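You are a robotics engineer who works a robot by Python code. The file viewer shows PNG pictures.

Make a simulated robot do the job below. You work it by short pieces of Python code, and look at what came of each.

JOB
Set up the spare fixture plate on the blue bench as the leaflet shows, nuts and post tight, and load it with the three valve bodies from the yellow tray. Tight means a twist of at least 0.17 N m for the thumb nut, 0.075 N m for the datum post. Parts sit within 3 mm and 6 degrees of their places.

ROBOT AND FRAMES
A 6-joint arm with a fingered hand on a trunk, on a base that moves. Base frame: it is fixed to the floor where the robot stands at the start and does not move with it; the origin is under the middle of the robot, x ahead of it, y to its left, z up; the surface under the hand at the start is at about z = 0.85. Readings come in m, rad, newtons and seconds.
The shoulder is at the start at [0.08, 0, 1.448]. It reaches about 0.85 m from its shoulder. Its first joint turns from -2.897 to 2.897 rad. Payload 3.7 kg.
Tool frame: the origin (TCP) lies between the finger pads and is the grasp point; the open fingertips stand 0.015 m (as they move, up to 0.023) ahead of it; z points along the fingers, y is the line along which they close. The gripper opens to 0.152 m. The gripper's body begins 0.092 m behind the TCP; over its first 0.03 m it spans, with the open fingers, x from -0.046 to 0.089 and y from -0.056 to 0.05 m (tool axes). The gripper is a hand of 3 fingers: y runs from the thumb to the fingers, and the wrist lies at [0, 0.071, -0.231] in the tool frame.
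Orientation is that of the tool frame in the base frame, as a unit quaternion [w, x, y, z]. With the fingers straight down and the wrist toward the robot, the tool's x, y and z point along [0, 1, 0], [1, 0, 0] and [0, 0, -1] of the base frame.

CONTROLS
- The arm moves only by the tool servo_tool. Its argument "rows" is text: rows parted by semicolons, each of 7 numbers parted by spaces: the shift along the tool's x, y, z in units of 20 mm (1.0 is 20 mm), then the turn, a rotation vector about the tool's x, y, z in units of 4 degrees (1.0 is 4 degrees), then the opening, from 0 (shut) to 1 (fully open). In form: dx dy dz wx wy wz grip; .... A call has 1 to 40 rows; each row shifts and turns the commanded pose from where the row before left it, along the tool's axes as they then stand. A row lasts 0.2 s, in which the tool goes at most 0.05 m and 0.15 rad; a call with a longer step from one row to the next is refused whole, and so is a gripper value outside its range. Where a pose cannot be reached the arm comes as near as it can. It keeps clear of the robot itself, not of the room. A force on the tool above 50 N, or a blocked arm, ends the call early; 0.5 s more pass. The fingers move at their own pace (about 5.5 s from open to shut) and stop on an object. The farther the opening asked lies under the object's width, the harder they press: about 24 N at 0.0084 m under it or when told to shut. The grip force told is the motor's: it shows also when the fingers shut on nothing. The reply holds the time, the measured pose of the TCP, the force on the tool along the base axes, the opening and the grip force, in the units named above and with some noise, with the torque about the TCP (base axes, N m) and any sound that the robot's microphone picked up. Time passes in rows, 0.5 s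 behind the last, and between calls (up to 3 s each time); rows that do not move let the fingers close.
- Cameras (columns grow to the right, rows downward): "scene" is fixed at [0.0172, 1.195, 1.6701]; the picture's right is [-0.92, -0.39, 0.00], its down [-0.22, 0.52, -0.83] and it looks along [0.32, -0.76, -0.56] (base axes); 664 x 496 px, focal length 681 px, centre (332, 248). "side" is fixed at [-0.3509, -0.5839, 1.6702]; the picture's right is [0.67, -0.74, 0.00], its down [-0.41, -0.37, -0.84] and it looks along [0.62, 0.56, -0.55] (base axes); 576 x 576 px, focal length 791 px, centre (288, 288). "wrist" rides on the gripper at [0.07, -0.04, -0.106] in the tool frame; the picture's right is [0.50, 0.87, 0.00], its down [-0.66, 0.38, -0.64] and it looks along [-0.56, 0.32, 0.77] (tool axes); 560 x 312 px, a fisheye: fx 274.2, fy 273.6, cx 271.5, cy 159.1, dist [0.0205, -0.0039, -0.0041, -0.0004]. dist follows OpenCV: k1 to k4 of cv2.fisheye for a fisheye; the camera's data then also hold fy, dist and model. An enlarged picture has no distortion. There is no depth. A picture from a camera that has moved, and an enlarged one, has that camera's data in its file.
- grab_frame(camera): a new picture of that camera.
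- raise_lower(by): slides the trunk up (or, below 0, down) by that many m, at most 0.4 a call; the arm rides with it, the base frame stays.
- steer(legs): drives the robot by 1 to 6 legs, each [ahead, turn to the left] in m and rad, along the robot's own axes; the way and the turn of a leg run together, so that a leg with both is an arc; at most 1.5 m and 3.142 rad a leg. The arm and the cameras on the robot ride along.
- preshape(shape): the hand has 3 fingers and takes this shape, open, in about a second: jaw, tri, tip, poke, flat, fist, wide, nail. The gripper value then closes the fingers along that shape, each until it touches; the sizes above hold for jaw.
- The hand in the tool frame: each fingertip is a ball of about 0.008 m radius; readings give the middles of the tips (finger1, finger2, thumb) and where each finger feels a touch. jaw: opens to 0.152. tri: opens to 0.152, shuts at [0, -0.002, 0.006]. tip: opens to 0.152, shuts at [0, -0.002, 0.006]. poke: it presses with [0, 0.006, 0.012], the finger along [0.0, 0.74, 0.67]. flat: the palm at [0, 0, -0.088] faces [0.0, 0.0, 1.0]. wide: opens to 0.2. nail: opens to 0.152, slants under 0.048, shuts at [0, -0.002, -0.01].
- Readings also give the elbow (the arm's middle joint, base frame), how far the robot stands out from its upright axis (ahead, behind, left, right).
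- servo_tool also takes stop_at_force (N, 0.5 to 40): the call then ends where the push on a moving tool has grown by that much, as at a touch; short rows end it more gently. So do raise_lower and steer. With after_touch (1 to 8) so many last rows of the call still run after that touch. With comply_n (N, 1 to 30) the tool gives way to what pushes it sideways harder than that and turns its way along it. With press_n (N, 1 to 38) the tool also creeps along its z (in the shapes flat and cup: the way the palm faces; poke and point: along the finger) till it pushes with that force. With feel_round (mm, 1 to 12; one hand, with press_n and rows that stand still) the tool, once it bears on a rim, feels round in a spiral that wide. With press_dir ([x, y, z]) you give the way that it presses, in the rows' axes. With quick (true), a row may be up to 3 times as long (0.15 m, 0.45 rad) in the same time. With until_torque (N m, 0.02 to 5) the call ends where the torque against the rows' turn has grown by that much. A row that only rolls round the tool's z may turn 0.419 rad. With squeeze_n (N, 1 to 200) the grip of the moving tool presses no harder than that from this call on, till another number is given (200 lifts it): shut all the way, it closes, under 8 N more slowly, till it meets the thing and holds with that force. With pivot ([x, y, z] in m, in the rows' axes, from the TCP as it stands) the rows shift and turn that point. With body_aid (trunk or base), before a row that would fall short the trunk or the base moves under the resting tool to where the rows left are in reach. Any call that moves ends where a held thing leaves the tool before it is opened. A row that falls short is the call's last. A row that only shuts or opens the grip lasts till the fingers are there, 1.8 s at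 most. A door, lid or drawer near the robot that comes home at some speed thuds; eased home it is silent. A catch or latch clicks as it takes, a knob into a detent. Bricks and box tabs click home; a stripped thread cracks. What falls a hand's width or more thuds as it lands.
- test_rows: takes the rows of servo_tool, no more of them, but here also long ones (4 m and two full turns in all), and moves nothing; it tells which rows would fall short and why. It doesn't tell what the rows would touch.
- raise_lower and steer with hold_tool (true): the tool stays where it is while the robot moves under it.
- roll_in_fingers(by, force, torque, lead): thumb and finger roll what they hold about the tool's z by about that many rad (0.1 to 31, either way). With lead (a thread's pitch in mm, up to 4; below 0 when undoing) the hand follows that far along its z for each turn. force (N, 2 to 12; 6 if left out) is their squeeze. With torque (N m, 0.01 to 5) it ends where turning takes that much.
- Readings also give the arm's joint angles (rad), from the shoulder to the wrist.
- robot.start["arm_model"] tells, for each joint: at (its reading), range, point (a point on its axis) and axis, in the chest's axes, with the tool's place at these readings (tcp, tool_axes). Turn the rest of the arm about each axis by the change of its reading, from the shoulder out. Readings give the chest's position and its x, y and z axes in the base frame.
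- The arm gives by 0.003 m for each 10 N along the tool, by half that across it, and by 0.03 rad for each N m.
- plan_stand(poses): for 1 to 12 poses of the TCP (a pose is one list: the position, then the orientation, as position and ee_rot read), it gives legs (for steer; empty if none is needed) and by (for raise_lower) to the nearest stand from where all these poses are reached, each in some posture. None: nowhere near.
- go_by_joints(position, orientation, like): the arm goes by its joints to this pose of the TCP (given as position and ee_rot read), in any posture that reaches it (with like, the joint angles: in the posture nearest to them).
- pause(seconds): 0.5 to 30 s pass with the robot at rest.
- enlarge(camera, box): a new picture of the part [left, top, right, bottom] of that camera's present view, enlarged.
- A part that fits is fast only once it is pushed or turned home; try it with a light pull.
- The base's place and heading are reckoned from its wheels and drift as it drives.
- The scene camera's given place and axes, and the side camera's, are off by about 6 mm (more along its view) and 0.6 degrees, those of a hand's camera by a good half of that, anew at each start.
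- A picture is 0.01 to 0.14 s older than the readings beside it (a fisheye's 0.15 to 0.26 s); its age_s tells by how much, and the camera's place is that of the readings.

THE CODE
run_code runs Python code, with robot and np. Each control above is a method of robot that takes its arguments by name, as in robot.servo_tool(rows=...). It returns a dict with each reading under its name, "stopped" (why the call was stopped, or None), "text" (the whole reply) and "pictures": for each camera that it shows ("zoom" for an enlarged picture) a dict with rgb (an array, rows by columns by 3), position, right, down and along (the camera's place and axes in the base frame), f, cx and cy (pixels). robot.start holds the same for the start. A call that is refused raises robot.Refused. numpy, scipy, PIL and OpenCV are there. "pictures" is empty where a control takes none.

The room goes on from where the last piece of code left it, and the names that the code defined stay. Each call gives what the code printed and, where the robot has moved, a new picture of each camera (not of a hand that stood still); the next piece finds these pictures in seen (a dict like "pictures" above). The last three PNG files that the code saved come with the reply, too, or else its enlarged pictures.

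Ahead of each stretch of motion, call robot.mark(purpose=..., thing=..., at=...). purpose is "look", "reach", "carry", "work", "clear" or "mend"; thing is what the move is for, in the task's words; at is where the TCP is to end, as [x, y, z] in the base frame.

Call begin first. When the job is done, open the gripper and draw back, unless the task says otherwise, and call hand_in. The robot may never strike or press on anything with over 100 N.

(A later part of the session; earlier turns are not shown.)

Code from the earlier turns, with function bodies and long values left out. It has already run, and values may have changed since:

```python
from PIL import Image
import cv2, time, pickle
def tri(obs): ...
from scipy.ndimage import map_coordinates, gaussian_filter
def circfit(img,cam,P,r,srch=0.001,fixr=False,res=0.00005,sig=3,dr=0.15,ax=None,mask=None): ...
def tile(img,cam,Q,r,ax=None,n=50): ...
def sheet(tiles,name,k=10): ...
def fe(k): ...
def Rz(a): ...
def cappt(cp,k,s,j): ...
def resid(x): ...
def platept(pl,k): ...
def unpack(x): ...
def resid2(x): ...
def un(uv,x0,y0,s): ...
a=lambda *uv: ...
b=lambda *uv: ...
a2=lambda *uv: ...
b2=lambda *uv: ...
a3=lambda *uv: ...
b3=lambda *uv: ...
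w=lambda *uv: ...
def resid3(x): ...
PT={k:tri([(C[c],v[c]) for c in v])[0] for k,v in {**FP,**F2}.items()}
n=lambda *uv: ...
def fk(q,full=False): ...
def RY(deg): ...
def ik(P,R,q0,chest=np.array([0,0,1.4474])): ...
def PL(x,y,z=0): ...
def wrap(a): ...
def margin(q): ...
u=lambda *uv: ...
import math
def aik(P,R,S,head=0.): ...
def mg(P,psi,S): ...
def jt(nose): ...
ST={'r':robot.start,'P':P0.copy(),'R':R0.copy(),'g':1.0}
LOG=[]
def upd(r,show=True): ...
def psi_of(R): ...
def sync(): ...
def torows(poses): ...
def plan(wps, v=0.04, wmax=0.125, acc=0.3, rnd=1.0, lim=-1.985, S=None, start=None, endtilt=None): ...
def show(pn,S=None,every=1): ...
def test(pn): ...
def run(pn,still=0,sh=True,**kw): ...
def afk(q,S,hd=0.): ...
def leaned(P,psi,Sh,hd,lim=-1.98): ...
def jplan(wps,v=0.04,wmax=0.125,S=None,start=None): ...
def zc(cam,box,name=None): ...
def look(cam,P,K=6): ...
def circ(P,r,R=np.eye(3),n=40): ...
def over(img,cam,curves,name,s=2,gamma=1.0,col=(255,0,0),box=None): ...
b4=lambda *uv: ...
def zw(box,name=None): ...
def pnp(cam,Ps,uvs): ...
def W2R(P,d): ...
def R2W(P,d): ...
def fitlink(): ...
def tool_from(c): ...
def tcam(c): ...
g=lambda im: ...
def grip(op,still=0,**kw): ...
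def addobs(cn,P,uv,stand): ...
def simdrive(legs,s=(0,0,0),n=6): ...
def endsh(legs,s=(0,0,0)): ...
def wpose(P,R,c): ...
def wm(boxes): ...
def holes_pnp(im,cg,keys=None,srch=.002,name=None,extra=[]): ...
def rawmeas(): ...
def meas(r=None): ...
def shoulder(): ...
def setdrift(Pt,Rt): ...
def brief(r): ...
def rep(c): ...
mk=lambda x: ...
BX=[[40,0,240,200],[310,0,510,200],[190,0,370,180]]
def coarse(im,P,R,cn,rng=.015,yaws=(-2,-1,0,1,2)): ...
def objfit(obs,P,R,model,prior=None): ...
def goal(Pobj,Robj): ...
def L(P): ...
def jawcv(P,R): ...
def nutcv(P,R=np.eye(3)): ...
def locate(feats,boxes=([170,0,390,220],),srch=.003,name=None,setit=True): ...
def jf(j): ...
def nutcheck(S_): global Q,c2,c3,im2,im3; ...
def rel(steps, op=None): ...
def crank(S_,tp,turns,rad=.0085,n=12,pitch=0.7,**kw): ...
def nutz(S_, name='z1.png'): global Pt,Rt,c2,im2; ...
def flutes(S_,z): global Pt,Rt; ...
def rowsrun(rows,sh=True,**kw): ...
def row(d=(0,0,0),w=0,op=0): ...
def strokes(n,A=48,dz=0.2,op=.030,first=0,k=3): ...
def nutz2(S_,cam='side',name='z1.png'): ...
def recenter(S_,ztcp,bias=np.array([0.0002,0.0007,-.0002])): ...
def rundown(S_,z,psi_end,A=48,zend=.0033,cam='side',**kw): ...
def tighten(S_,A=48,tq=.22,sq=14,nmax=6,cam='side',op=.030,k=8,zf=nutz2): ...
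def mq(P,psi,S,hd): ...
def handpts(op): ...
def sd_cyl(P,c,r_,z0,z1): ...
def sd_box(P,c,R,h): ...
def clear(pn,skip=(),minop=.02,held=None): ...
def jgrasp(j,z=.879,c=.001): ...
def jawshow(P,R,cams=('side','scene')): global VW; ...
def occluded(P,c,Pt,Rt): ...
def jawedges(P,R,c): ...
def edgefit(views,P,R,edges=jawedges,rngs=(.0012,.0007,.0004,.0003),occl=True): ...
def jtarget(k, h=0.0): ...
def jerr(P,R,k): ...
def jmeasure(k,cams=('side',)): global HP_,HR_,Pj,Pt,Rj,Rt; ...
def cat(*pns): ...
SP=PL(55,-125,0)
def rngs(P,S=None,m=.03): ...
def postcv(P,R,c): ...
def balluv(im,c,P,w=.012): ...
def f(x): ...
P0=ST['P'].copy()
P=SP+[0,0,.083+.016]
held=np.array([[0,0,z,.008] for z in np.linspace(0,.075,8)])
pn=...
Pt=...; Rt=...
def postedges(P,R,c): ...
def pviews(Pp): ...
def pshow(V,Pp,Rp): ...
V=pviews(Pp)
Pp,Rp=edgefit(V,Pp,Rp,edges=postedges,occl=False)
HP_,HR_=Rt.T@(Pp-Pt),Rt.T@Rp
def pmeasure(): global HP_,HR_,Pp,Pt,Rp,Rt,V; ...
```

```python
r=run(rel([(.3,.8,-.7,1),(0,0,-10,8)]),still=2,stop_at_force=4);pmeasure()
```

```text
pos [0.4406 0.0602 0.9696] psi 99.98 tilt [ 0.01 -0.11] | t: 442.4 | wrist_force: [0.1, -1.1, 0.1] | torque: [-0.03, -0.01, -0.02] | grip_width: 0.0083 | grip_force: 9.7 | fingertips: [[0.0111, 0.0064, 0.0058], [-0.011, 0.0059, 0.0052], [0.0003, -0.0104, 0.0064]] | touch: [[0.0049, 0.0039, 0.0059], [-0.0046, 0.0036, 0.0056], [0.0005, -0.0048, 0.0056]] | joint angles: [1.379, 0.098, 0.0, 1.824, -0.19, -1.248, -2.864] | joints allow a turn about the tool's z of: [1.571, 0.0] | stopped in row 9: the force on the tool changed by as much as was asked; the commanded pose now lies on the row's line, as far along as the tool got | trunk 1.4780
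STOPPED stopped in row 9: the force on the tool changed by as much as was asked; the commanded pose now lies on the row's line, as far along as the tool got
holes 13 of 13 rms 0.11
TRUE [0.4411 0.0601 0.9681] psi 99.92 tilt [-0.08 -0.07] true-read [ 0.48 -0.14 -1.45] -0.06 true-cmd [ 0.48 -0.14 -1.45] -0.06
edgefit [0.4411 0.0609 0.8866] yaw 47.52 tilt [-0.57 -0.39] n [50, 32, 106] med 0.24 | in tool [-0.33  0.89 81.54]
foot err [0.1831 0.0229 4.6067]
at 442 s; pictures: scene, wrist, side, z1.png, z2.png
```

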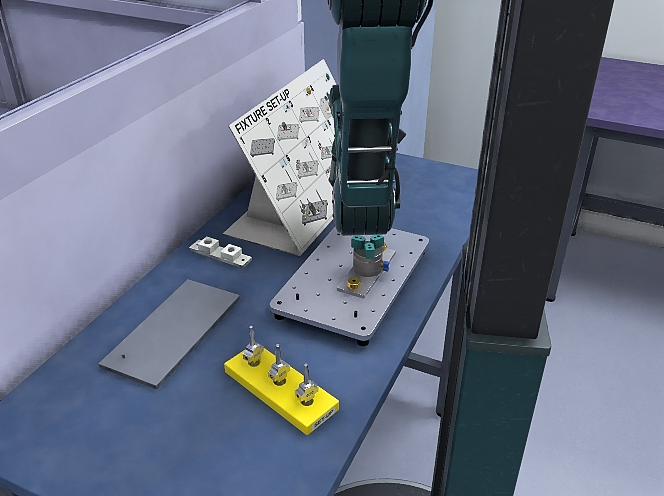

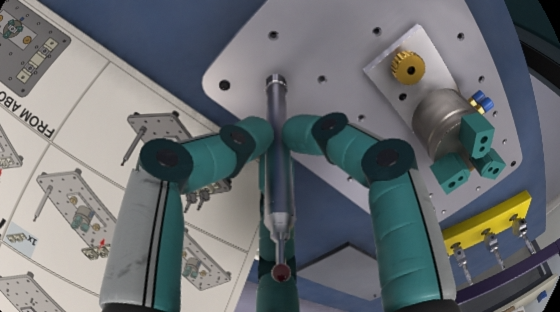

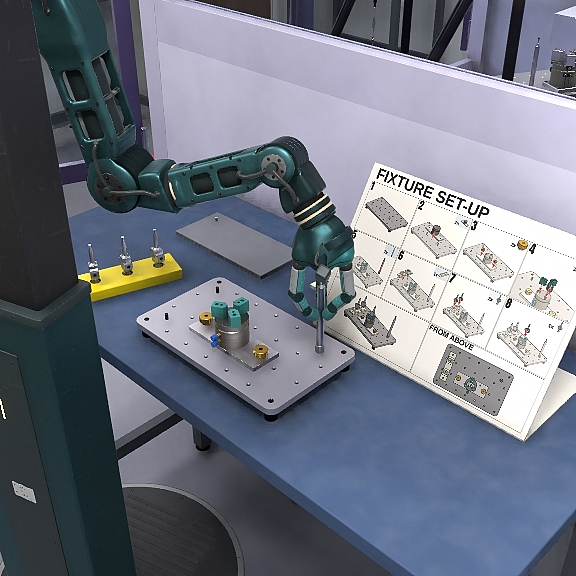

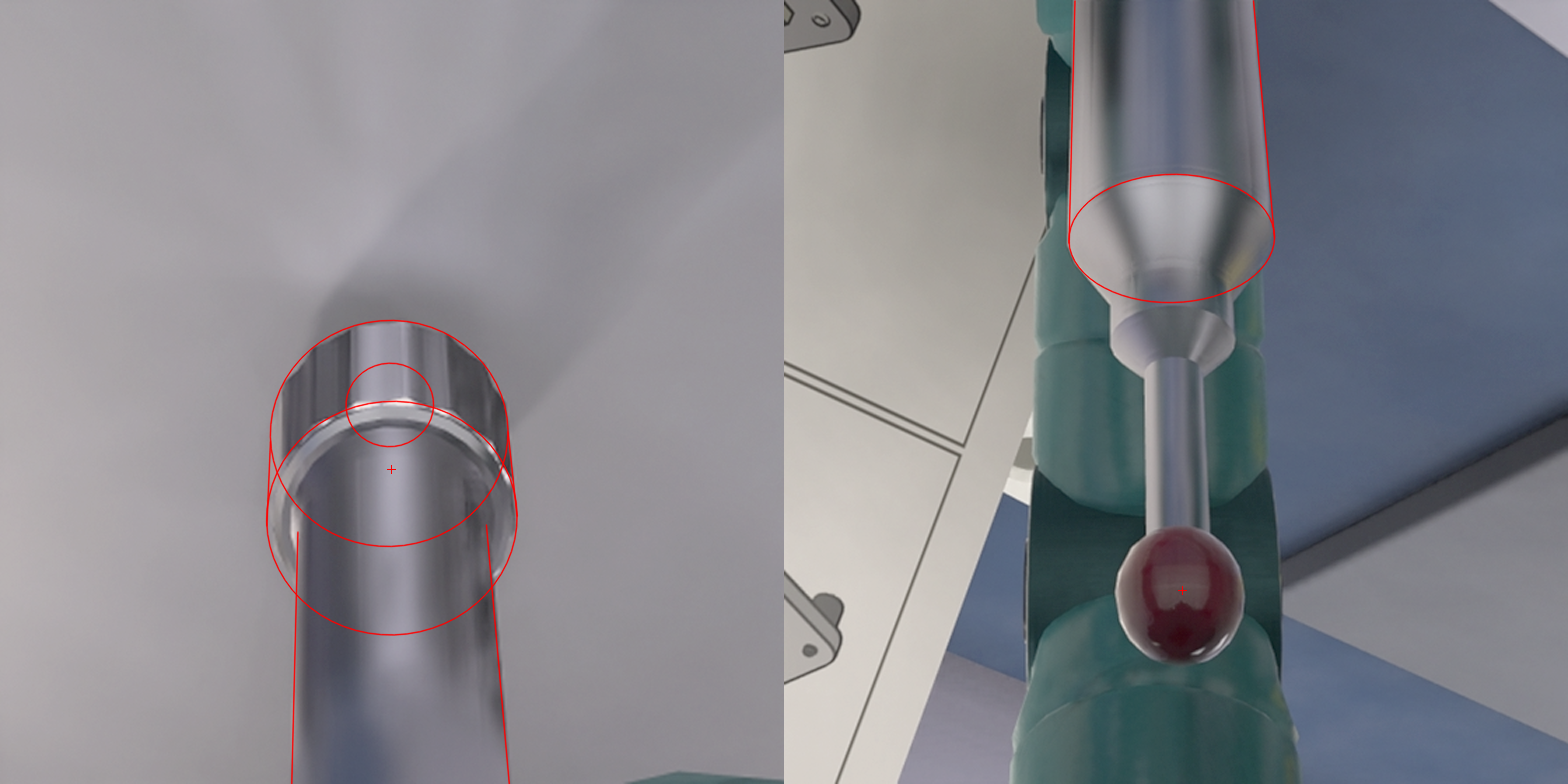

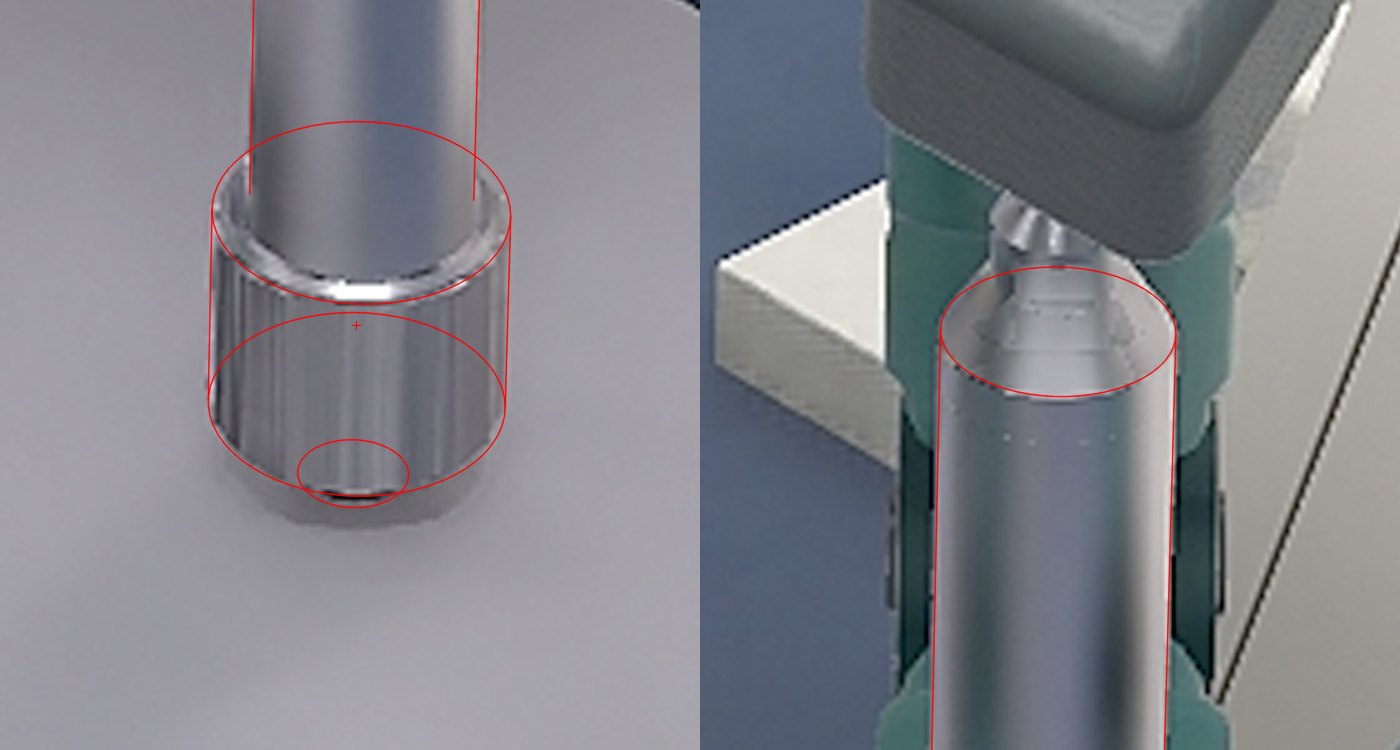

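```python
clear(rel([(0,0,0,10,-80)],op=.024),skip=('post',))
robot.mark(purpose='work',thing='datum post',at=L(SP+[0,0,.082]))
r=rowsrun([row((0,0,.8))]+[row(w=80/8)]*8+[row()]*2,until_torque=.15);pmeasure()
```

```text
clearance {}
joint margin 0.087 rows 10 max tilt 0.0
pos [0.439  0.0609 0.9684] psi 20.06 tilt [-0.35  0.1 ] | t: 445.1 | wrist_force: [-0.6, 0.7, 1.1] | mean force: [-0.67, 0.06, 0.13] | torque: [0.01, -0.05, 0.05] | grip_width: 0.0082 | grip_force: 10.2 | fingertips: [[0.0111, 0.0064, 0.0058], [-0.0093, 0.0058, 0.0064], [0.0003, -0.0104, 0.0064]] | touch: [[0.0053, 0.0035, 0.0071], [-0.0046, 0.0036, 0.0057], [0.0002, -0.006, 0.0056]] | joint angles: [1.251, 0.325, 0.0, 1.503, -0.73, -1.915, -1.566] | joints allow a turn about the tool's z of: [0.175, -1.396] | trunk 1.4781
holes 7 of 7 rms 0.08
TRUE [0.4403 0.0609 0.9682] psi 19.92 tilt [-0.13 -0.07] true-read [ 1.36 -0.05 -0.18] -0.13 true-cmd [ 1.36 -0.05 -0.18] -0.13
edgefit [0.441  0.0607 0.8866] yaw -8.58 tilt [-0.53  0.56] n [48, 26, 83] med 0.65 | in tool [-0.37  0.81 81.64]
foot err [ 0.0942 -0.2132  4.572 ]
at 445 s; pictures: scene, wrist, side, z1.png, z2.png
```

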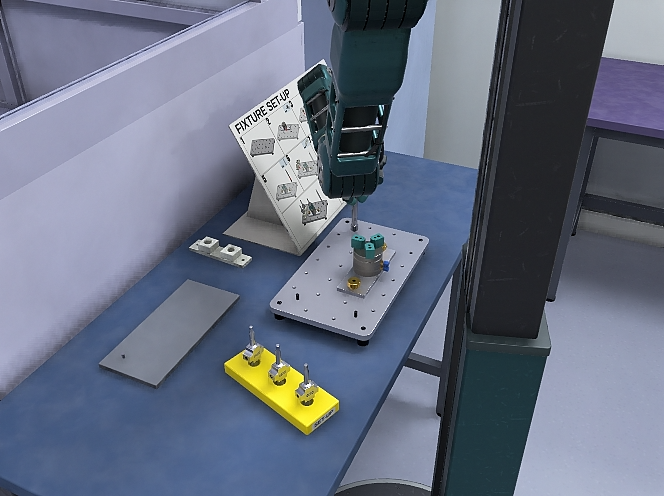

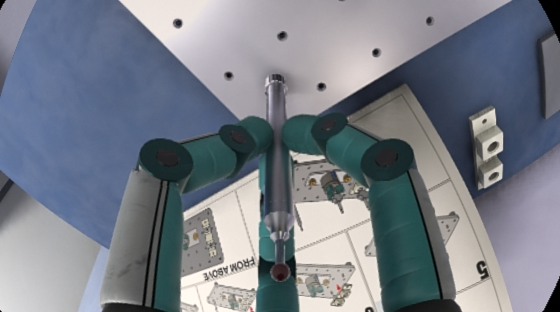

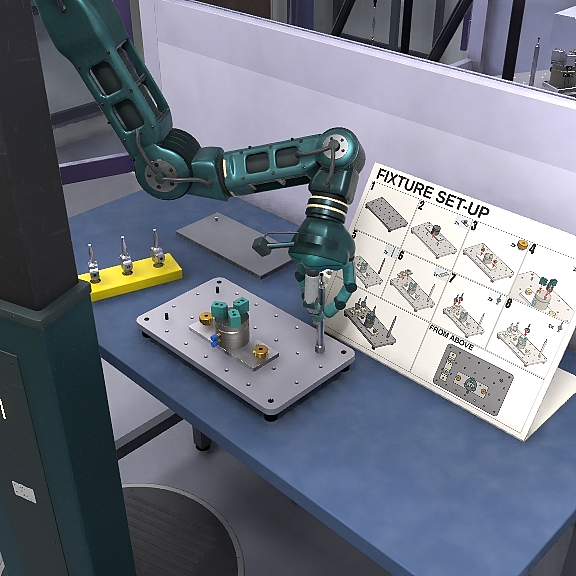

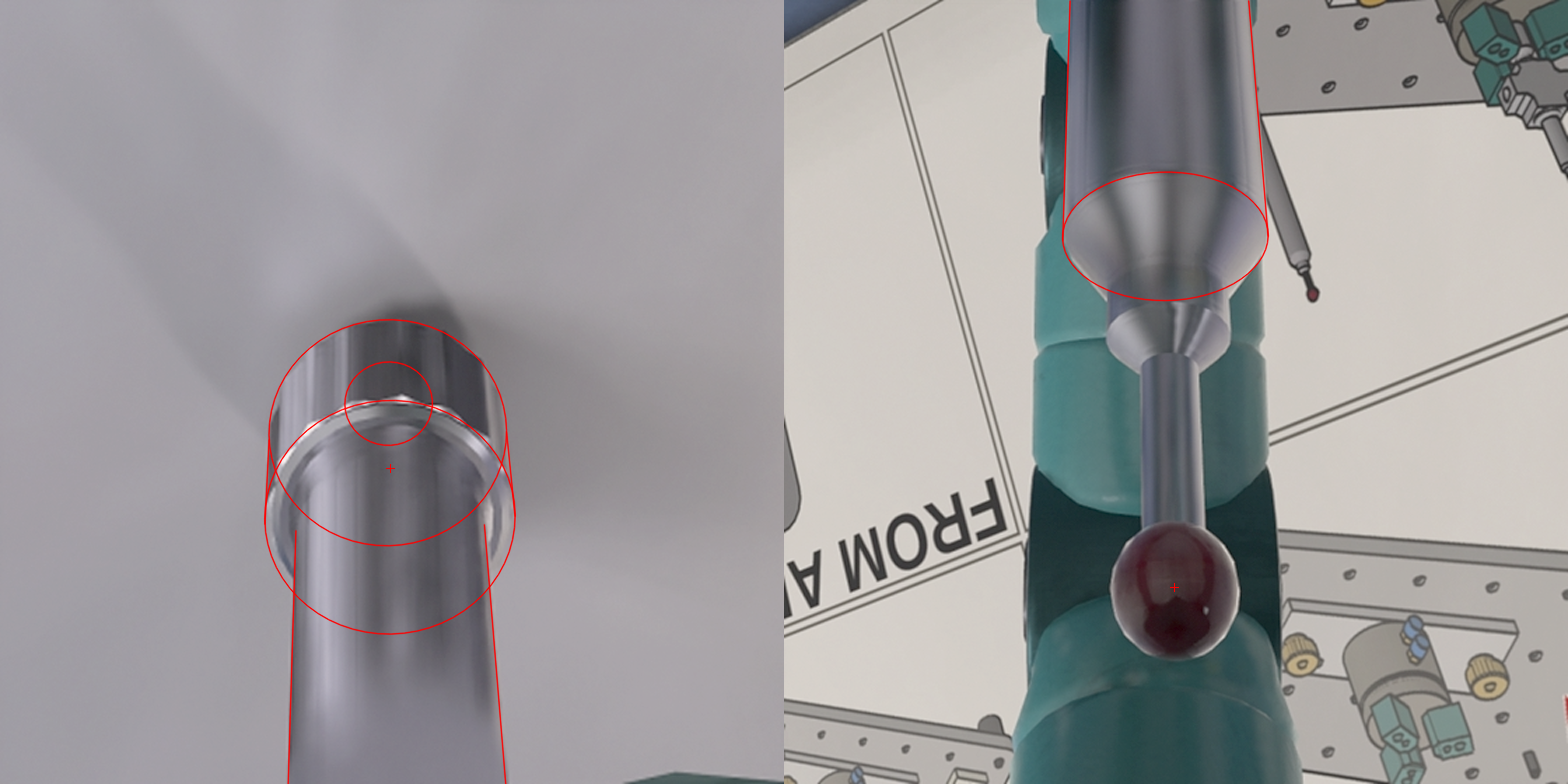

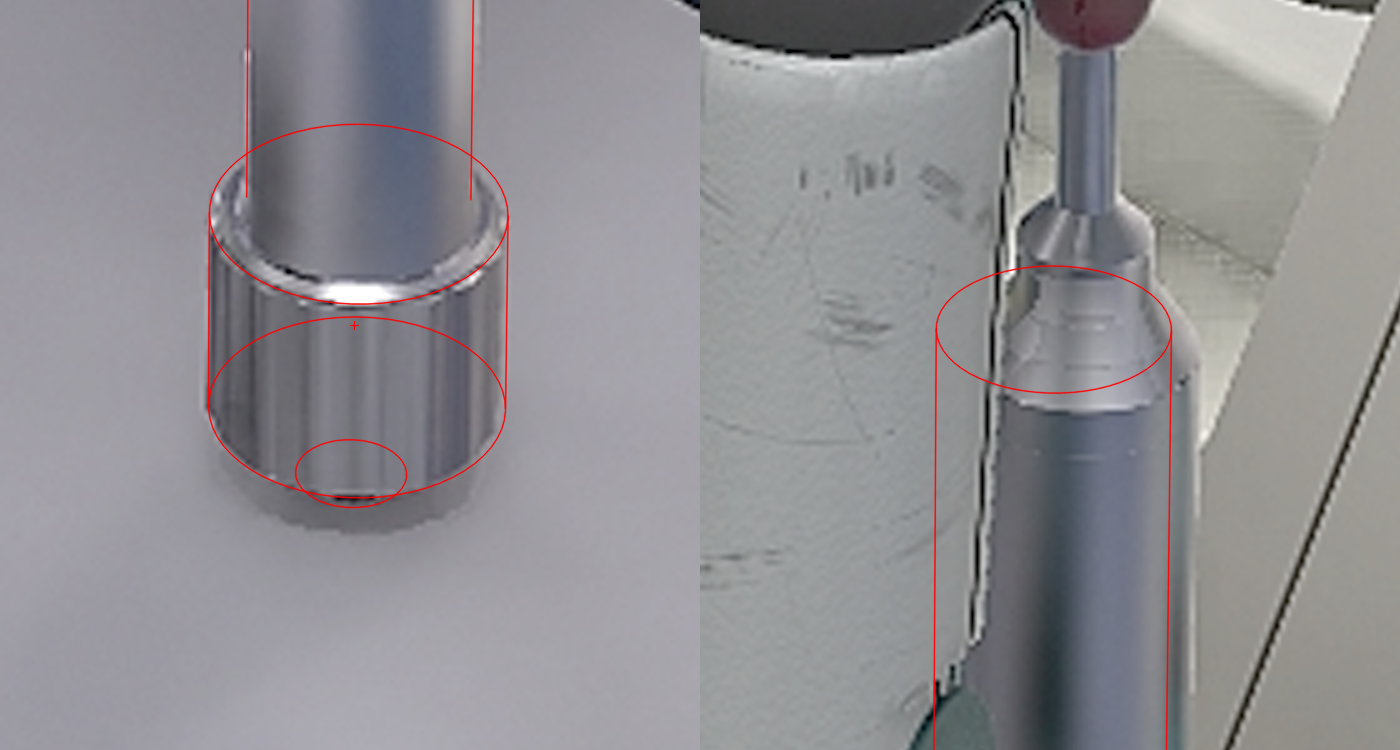

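```python
def postz(S_=None,cam='side',name=None):
    im,c=look(cam,SP+[0,0,.02]);v=c.C-SP;az=math.atan2(v[1],v[0]);t=az+np.radians(np.linspace(-50,50,41));zs=np.arange(-.001,.007,.00002)
    I=gaussian_filter(im.astype(float).mean(2),.6)
    def prof(r_,z0): return np.array([map_coordinates(I,c.proj(SP+np.c_[r_*np.cos(t),r_*np.sin(t),0*t+z+z0]).T[::-1],order=3).mean() for z in zs])
    p=prof(.0074,.0135);z=zs[p.argmax()]*1000
    print('post gap %.2f mm'%z)
    if name: u_=c.proj(SP);over(im,c,postcv(SP+[0,0,z/1000],np.eye(3),c),name,5,.7,box=(int(u_[0])-70,int(u_[1])-100,int(u_[0])+70,int(u_[1])+50))
    return z
def pball():
    im,c=look('side',SP+[0,0,.12]);ob=[(c,balluv(im,c,SP+[0,0,.15]))];Image.fromarray(im).save('z2.png')
    im,cn=wm(BX);c=holes_pnp(im,wpose(*meas(),cn));Pt,Rt=rep(c);im,cn=zw([225,195,335,305]);c=wpose(Pt,Rt,cn);ob.append((c,balluv(im,c,SP+[0,0,.15],.008)));B,res=tri(ob);print('ball',(B-SP)*1000,res);return Pt
postz();pball()
r=rowsrun([row(op=.019)]*3);postz(name='z1.png');pball()
```

```text
post gap 4.16 mm
holes 7 of 7 rms 0.07
TRUE [0.4403 0.0609 0.9682] psi 19.92 tilt [-0.13 -0.07] true-read [ 1.35 -0.05 -0.18] -0.13 true-cmd [ 1.35 -0.05 -0.18] -0.13
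ball [ -0.7472  -0.7506 148.823 ] [array([-0.6,  1.6]), array([2.7, 6. ])]
pos [0.4391 0.061  0.9684] psi 20.06 tilt [-0.35  0.1 ] | t: 446.6 | wrist_force: [0.4, -0.2, -0.1] | mean force: [0.01, -0.14, 0.34] | torque: [-0.04, -0.02, 0.0] | grip_width: 0.018 | grip_force: 0.1 | fingertips: [[0.0149, 0.0092, 0.0071], [-0.0156, 0.0092, 0.0063], [0.0003, -0.0181, 0.0062]] | joint angles: [1.251, 0.325, 0.0, 1.503, -0.73, -1.915, -1.566] | joints allow a turn about the tool's z of: [0.175, -1.396] | trunk 1.4781
post gap 4.16 mm
holes 7 of 7 rms 0.07
TRUE [0.4405 0.0608 0.9681] psi 20.05 tilt [-0.15  0.02] true-read [ 1.38 -0.18 -0.34] -0.00 true-cmd [ 1.38 -0.18 -0.34] -0.00
ball [ -0.4442  -0.4906 148.5134] [array([-0.6,  1.8]), array([3. , 6.6])]
at 447 s; pictures: scene, wrist, side, z1.png, z2.png
```

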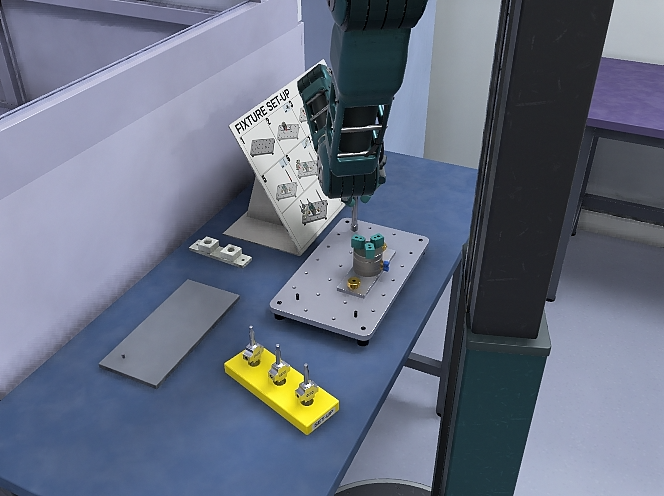

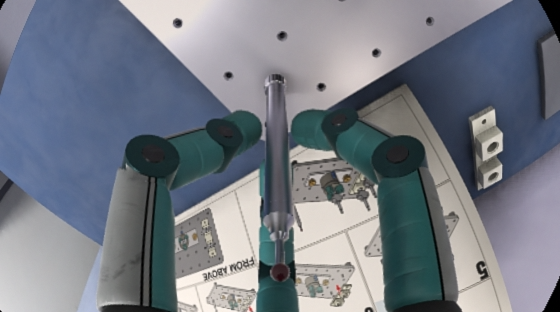

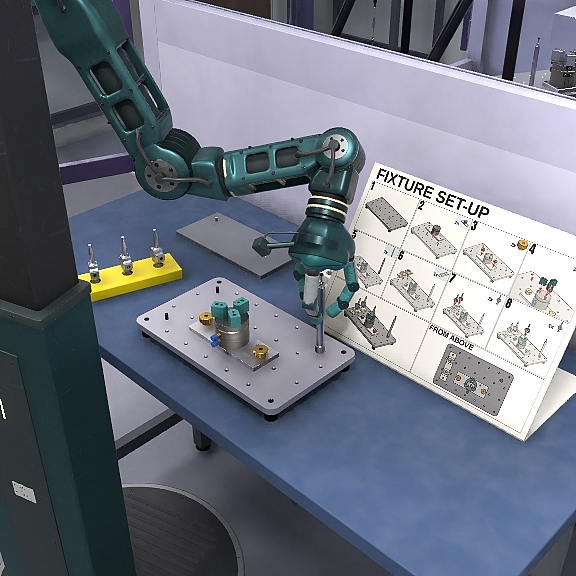

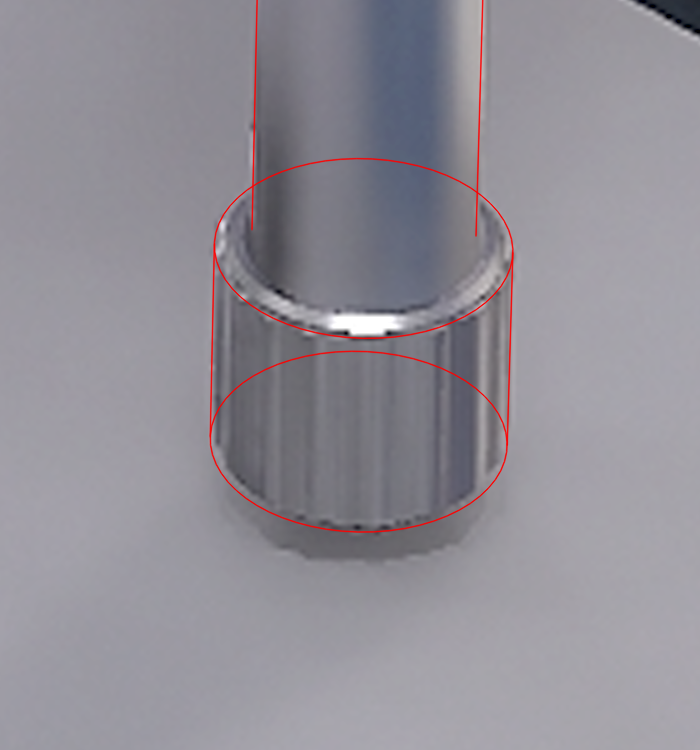

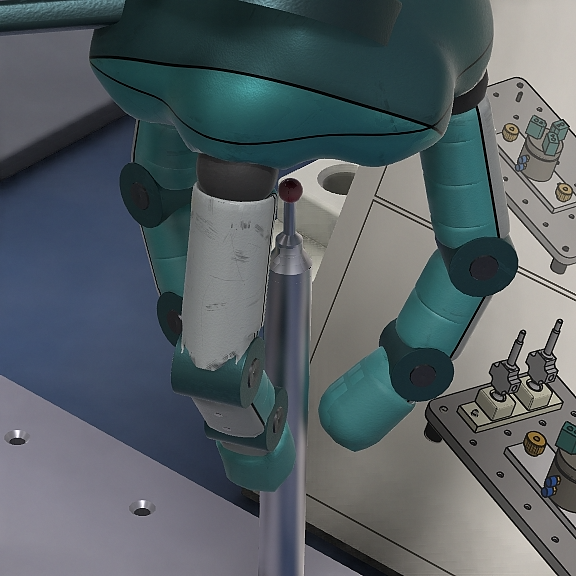

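```python
for i in range(2):
    r=rowsrun(strokes(2,A=80,dz=.2,op=.020,k=5),squeeze_n=8);z=postz(name='z1.png')
    if r['stopped']: break
pball()
```

```text
pos [0.4402 0.0624 0.967 ] psi 19.90 tilt [-0.35  0.1 ] | t: 455.3 | wrist_force: [0.2, 0.6, 0.6] | torque: [0.02, 0.02, 0.02] | grip_width: 0.0084 | grip_force: 5.8 | fingertips: [[0.011, 0.006, 0.0059], [-0.0112, 0.0056, 0.0059], [-0.0005, -0.0117, 0.0059]] | touch: [[0.006, 0.0034, 0.006], [-0.005, 0.0039, 0.0072], [0.0002, -0.0056, 0.006]] | joint angles: [1.251, 0.326, 0.0, 1.497, -0.73, -1.913, -1.562] | joints allow a turn about the tool's z of: [0.175, -1.396] | trunk 1.4781
post gap 3.70 mm
pos [0.4415 0.0608 0.9677] psi 19.90 tilt [ 0.06 -0.32] | t: 464.7 | wrist_force: [0.3, -1.0, -0.3] | torque: [0.02, 0.01, 0.03] | grip_width: 0.0107 | grip_force: 5.4 | fingertips: [[0.011, 0.006, 0.0059], [-0.0096, 0.0065, 0.0061], [0.0, -0.0121, 0.0057]] | touch: [[0.006, 0.003, 0.0055], [-0.0051, 0.0031, 0.0056], [0.0007, -0.0059, 0.0049]] | joint angles: [1.251, 0.323, 0.0, 1.501, -0.728, -1.909, -1.559] | joints allow a turn about the tool's z of: [0.175, -1.396] | trunk 1.4780
post gap 3.26 mm
holes 7 of 8 rms 0.76
TRUE [0.4414 0.0586 0.966 ] psi 21.54 tilt [-0.3   1.26] true-read [-0.04 -2.22 -1.74] 1.65 true-cmd [-0.04 -2.22 -1.74] 1.65
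ball [ -3.2424  -2.1902 149.6783] [array([-0.9,  2.5]), array([4.3, 9.6])]
at 465 s; pictures: scene, wrist, side, z1.png, z2.png
```

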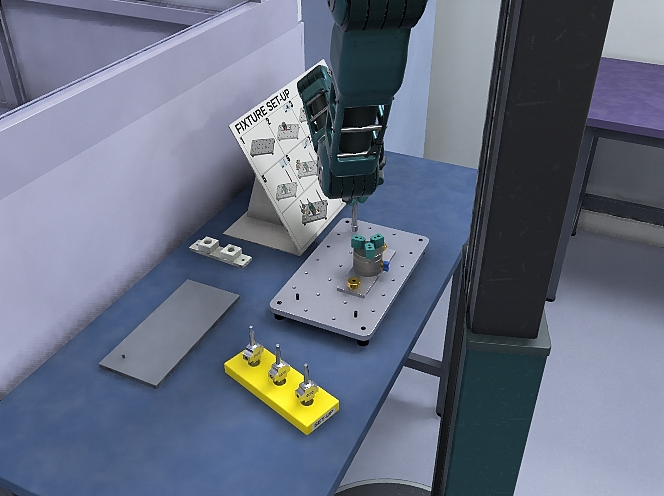

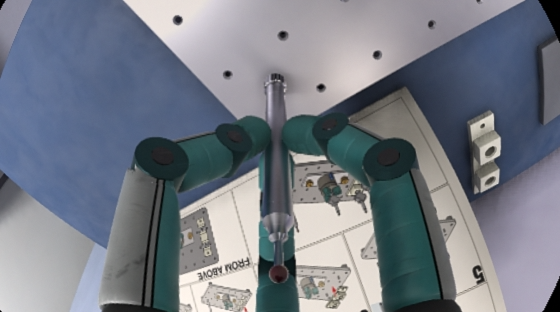

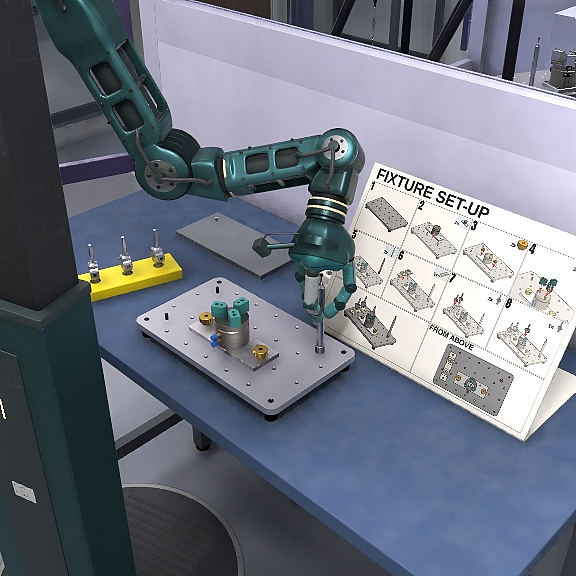

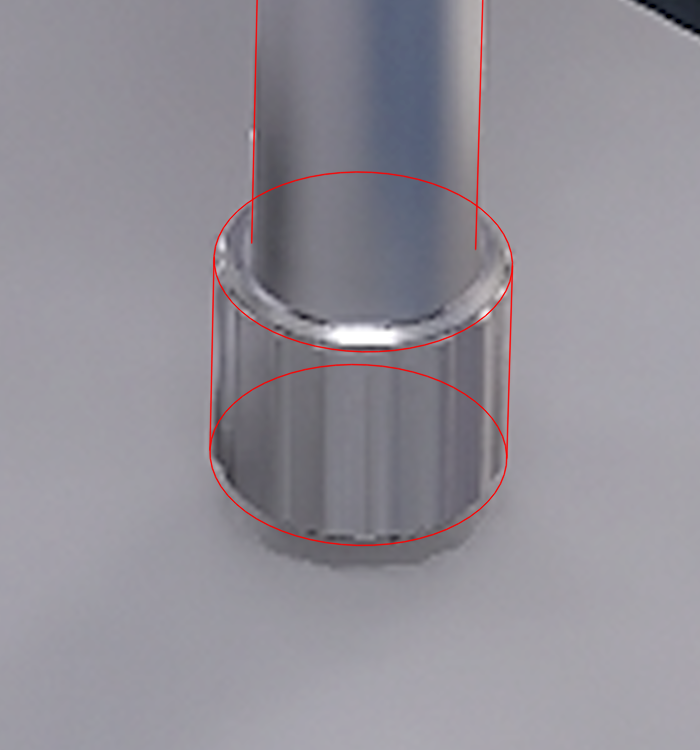

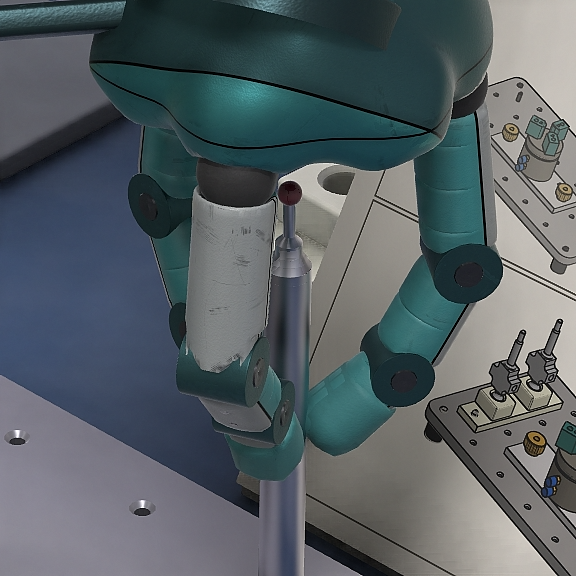

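```python
while z>0.72:
    r=rowsrun(strokes(2,A=80,dz=.2,op=.020,k=5),sh=False);print(meas()[0],round(ST['psi'],1),r['wrist_force'],r['torque'],r['grip_force'],r['stopped'],end=' ');z0=z;z=postz(name='z1.png')
    if r['stopped'] or z0-z<.25 or np.linalg.norm((meas()[0]-SP)[:2])>.003: break
```

```text
[0.44   0.0599 0.9679] 20.2 [0.0, -1.4, 0.2] [-0.07, -0.01, 0.02] 8.4 None post gap 2.86 mm
[0.4407 0.0608 0.9667] 20.1 [-1.0, 1.7, -0.6] [0.0, 0.01, 0.03] 8.0 None post gap 2.38 mm
[0.4404 0.0606 0.9665] 19.9 [0.4, 0.5, -0.4] [0.02, -0.04, 0.05] 8.4 None post gap 1.98 mm
[0.4409 0.0607 0.9664] 19.6 [0.4, 1.2, -0.4] [-0.04, 0.01, 0.01] 7.8 None post gap 1.54 mm
[0.4406 0.0605 0.9659] 20.1 [-1.8, 0.3, 0.4] [0.0, -0.01, 0.01] 8.1 None post gap 1.12 mm
[0.4411 0.0608 0.9654] 19.8 [-0.1, 1.5, -0.5] [0.03, 0.01, 0.01] 7.9 None post gap 0.64 mm
at 522 s; pictures: scene, wrist, side, z1.png
```

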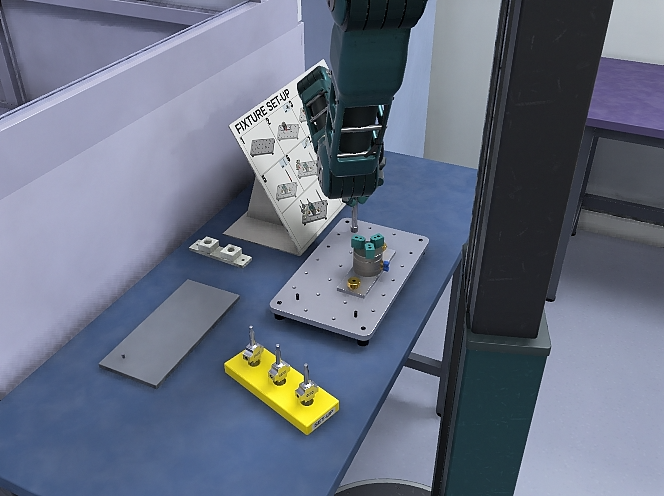

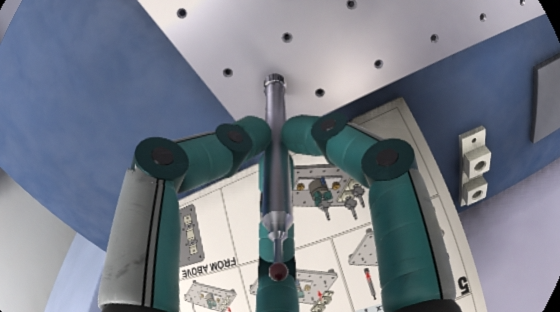

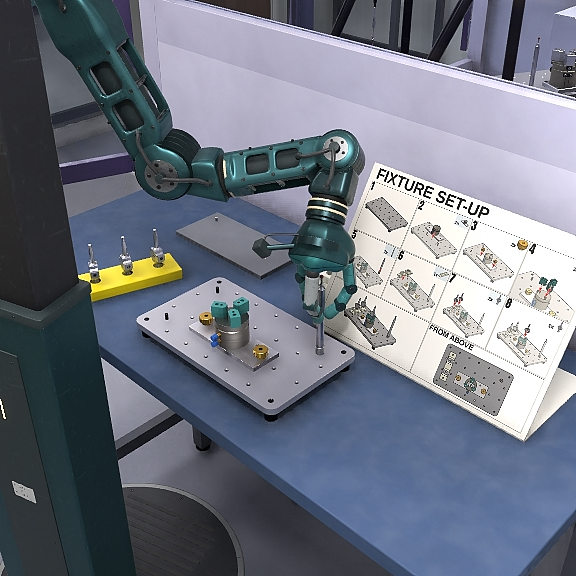

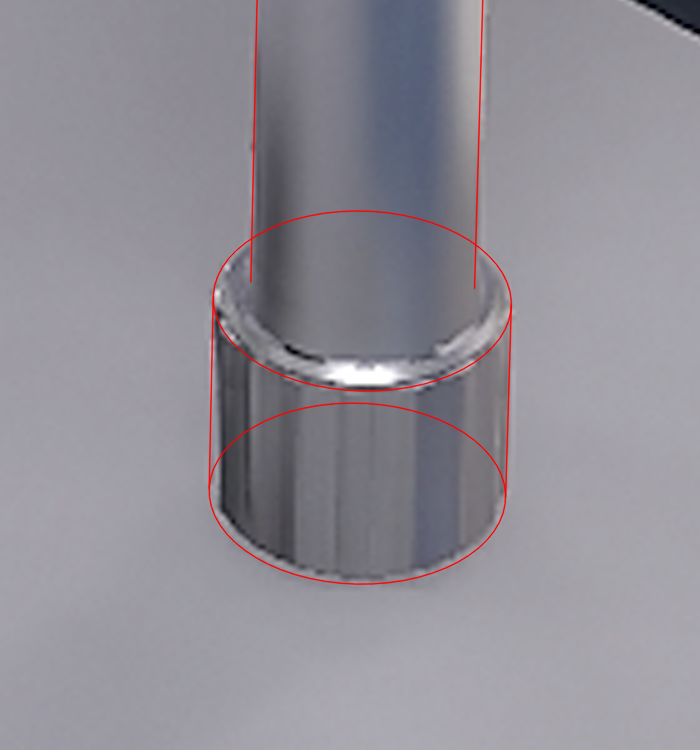

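```python
for i in range(5):
    rowsrun([row(op=.02)]+[row(w=-16,op=.02)]*5+[row((0,0,.2),op=.02)],sh=False)
    r=rowsrun([row()]*2+[row(w=80/14)]*14+[row()],squeeze_n=16,until_torque=.105);z=postz(name='z1.png')
    if r['stopped'] or r['torque'][2]>.07: break
```

```text
pos [0.4405 0.061  0.9641] psi 20.31 tilt [ 0.09 -0.07] | t: 529.8 | wrist_force: [0.2, 1.0, 0.6] | torque: [-0.01, 0.03, 0.02] | grip_width: 0.0107 | grip_force: 16.1 | fingertips: [[0.0109, 0.005, 0.0054], [-0.0101, 0.0062, 0.0045], [0.0004, -0.0117, 0.0052]] | touch: [[0.006, 0.0028, 0.0062], [-0.0051, 0.003, 0.0039], [0.0009, -0.0065, 0.0043]] | joint angles: [1.251, 0.321, 0.0, 1.491, -0.724, -1.899, -1.557] | joints allow a turn about the tool's z of: [0.175, -1.396] | trunk 1.4791
post gap 0.46 mm
pos [0.4403 0.0611 0.9636] psi 65.98 tilt [-0.16 -0.2 ] | t: 536.1 | wrist_force: [0.0, 0.2, 0.3] | torque: [-0.01, -0.04, 0.09] | grip_width: 0.0106 | grip_force: 15.5 | fingertips: [[0.01, 0.0048, 0.005], [-0.0106, 0.0055, 0.0061], [-0.0004, -0.0115, 0.0052]] | touch: [[0.0054, 0.003, 0.0046], [-0.0059, 0.003, 0.006], [-0.0001, -0.006, 0.0049]] | joint angles: [1.278, 0.161, 0.0, 1.719, -0.567, -1.457, -2.227] | joints allow a turn about the tool's z of: [0.873, -0.698] | stopped in row 9: the torque grew by the amount asked; the commanded pose is now the measured one | trunk 1.4792
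post gap 0.34 mm
at 536 s; pictures: scene, wrist, side, z1.png
```

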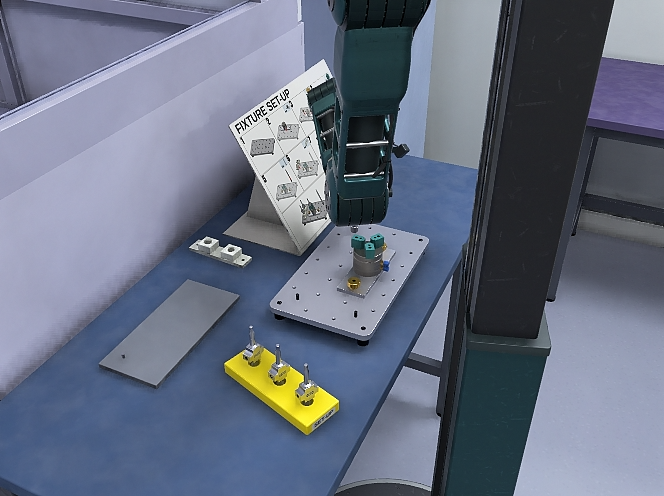

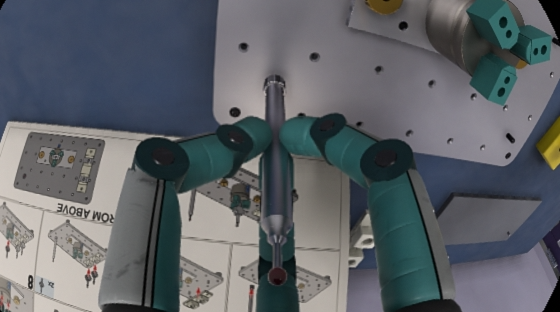

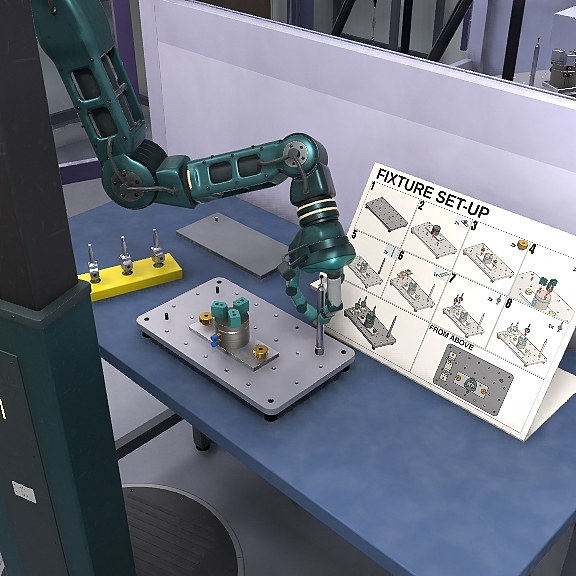

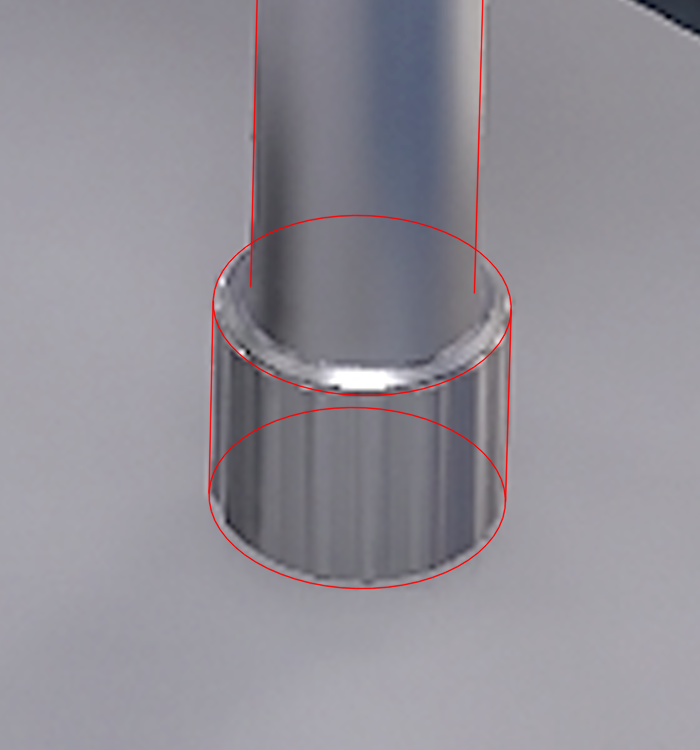

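```python
g_=robot.grab_frame(camera='side');print({k:v for k,v in g_.items() if k!='pictures'})
T=[robot.pause(seconds=.5)['torque'] for i in range(5)];print(np.array(T),np.mean(T,0))
print('free-air tz mean',np.mean([l['torque'][2] for l in LOG[-45:] if l.get('grip_force',1)<.5]))
```

```text
{'stopped': None, 'text': 'taken', 'taken': ''}
[[-0.04  0.    0.12]
 [ 0.   -0.01  0.09]
 [ 0.    0.    0.08]
 [ 0.   -0.01  0.1 ]
 [ 0.03 -0.01  0.1 ]] [-0.002 -0.006  0.098]
free-air tz mean 0.0025
at 539 s; pictures: scene, wrist, side
```

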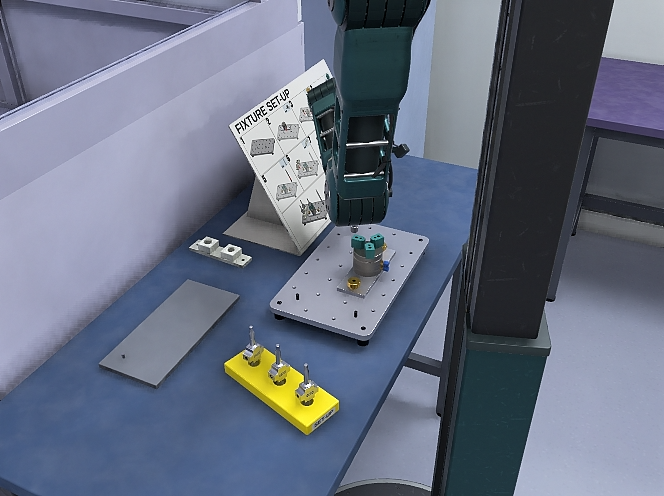

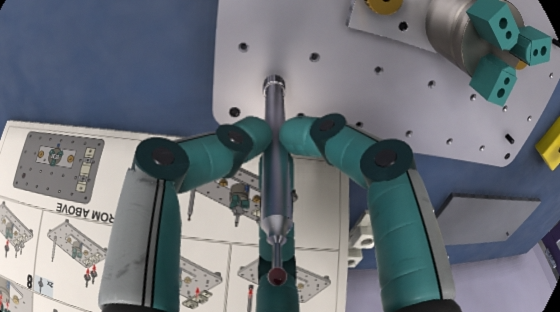

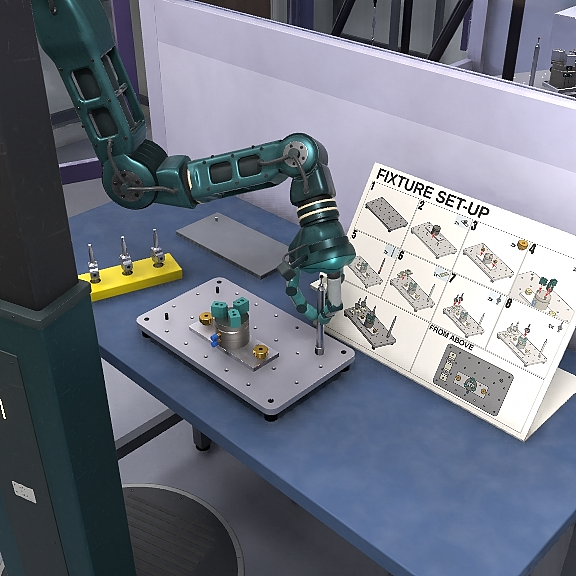

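```python
r=rowsrun([row(w=2)]*3+[row()]*2,until_torque=.04)
T=[r['torque']]+[robot.pause(seconds=.5)['torque'] for i in range(2)];print(np.array(T),np.mean(T,0));postz()
```

```text
pos [0.4404 0.0612 0.9634] psi 60.31 tilt [-0.03 -0.11] | t: 540.5 | wrist_force: [0.5, 0.3, 0.2] | mean force: [0.33, 0.15, 0.33] | torque: [0.0, -0.01, 0.13] | grip_width: 0.0106 | grip_force: 16.3 | fingertips: [[0.01, 0.0041, 0.0051], [-0.0106, 0.0055, 0.0061], [-0.0004, -0.0115, 0.0052]] | touch: [[0.005, 0.0028, 0.0047], [-0.0046, 0.0039, 0.0056], [0.0003, -0.0081, 0.0051]] | joint angles: [1.267, 0.178, 0.0, 1.696, -0.606, -1.51, -2.136] | joints allow a turn about the tool's z of: [0.873, -0.698] | trunk 1.4792
[[ 0.   -0.01  0.13]
 [ 0.03  0.01  0.13]
 [ 0.04  0.    0.11]] [0.0233 0.     0.1233]
post gap 0.34 mm
at 542 s; pictures: scene, wrist, side, 580_zoom.png
```

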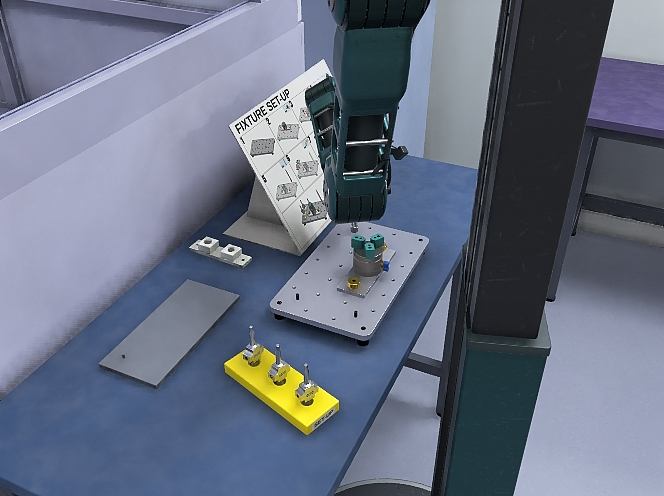

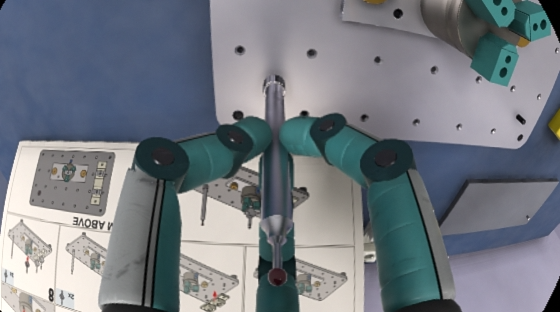

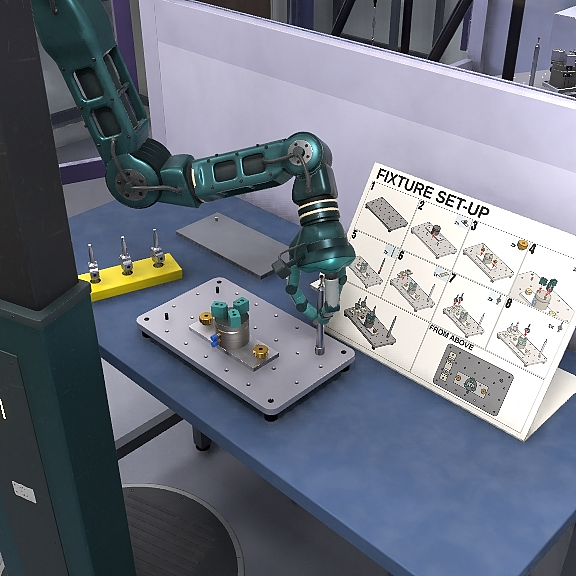

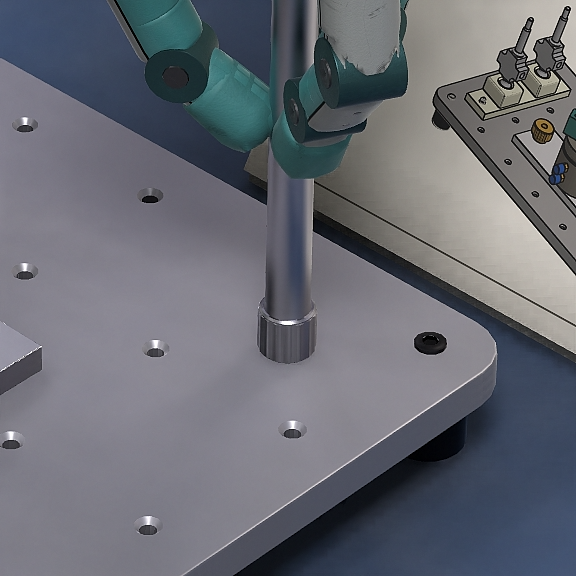

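```python
PT['ball']=SP+[0,0,.1457]
print({k:v for k,v in PT.items() if k[0] in 'nv'})
im,c=look('scene',np.array([.683,.208,.86]),6);NS=(im,c);Image.fromarray(cv2.resize(im,None,fx=2.5,fy=2.5,interpolation=cv2.INTER_CUBIC)).save('z1.png')
im,cn=zw([20,135,120,235]);Image.fromarray(cv2.resize(im,None,fx=2,fy=2,interpolation=cv2.INTER_CUBIC)).save('z2.png')
p=robot.enlarge(camera='side',box=[425,330,521,426])['pictures']['zoom'];Image.fromarray(p['rgb']).resize((1152,1152),Image.BICUBIC).save('z3.png')
```

```text
{'v1top': array([0.3401, 0.5253, 0.9497]), 'v2top': array([0.3981, 0.5032, 0.9496]), 'v3top': array([0.4561, 0.4814, 0.9497]), 'v1port': array([0.3253, 0.5141, 0.9005]), 'v2port': array([0.3851, 0.49  , 0.9004]), 'v3port': array([0.445 , 0.4666, 0.9004]), 'nut1': array([0.6224, 0.3663, 0.875 ]), 'npin1': array([0.3387, 0.3183, 0.8938]), 'npin2': array([0.4545, 0.3137, 0.8939]), 'nut2': array([0.6701, 0.463 , 0.875 ])}
at 542 s; pictures: z1.png, z2.png, z3.png
```

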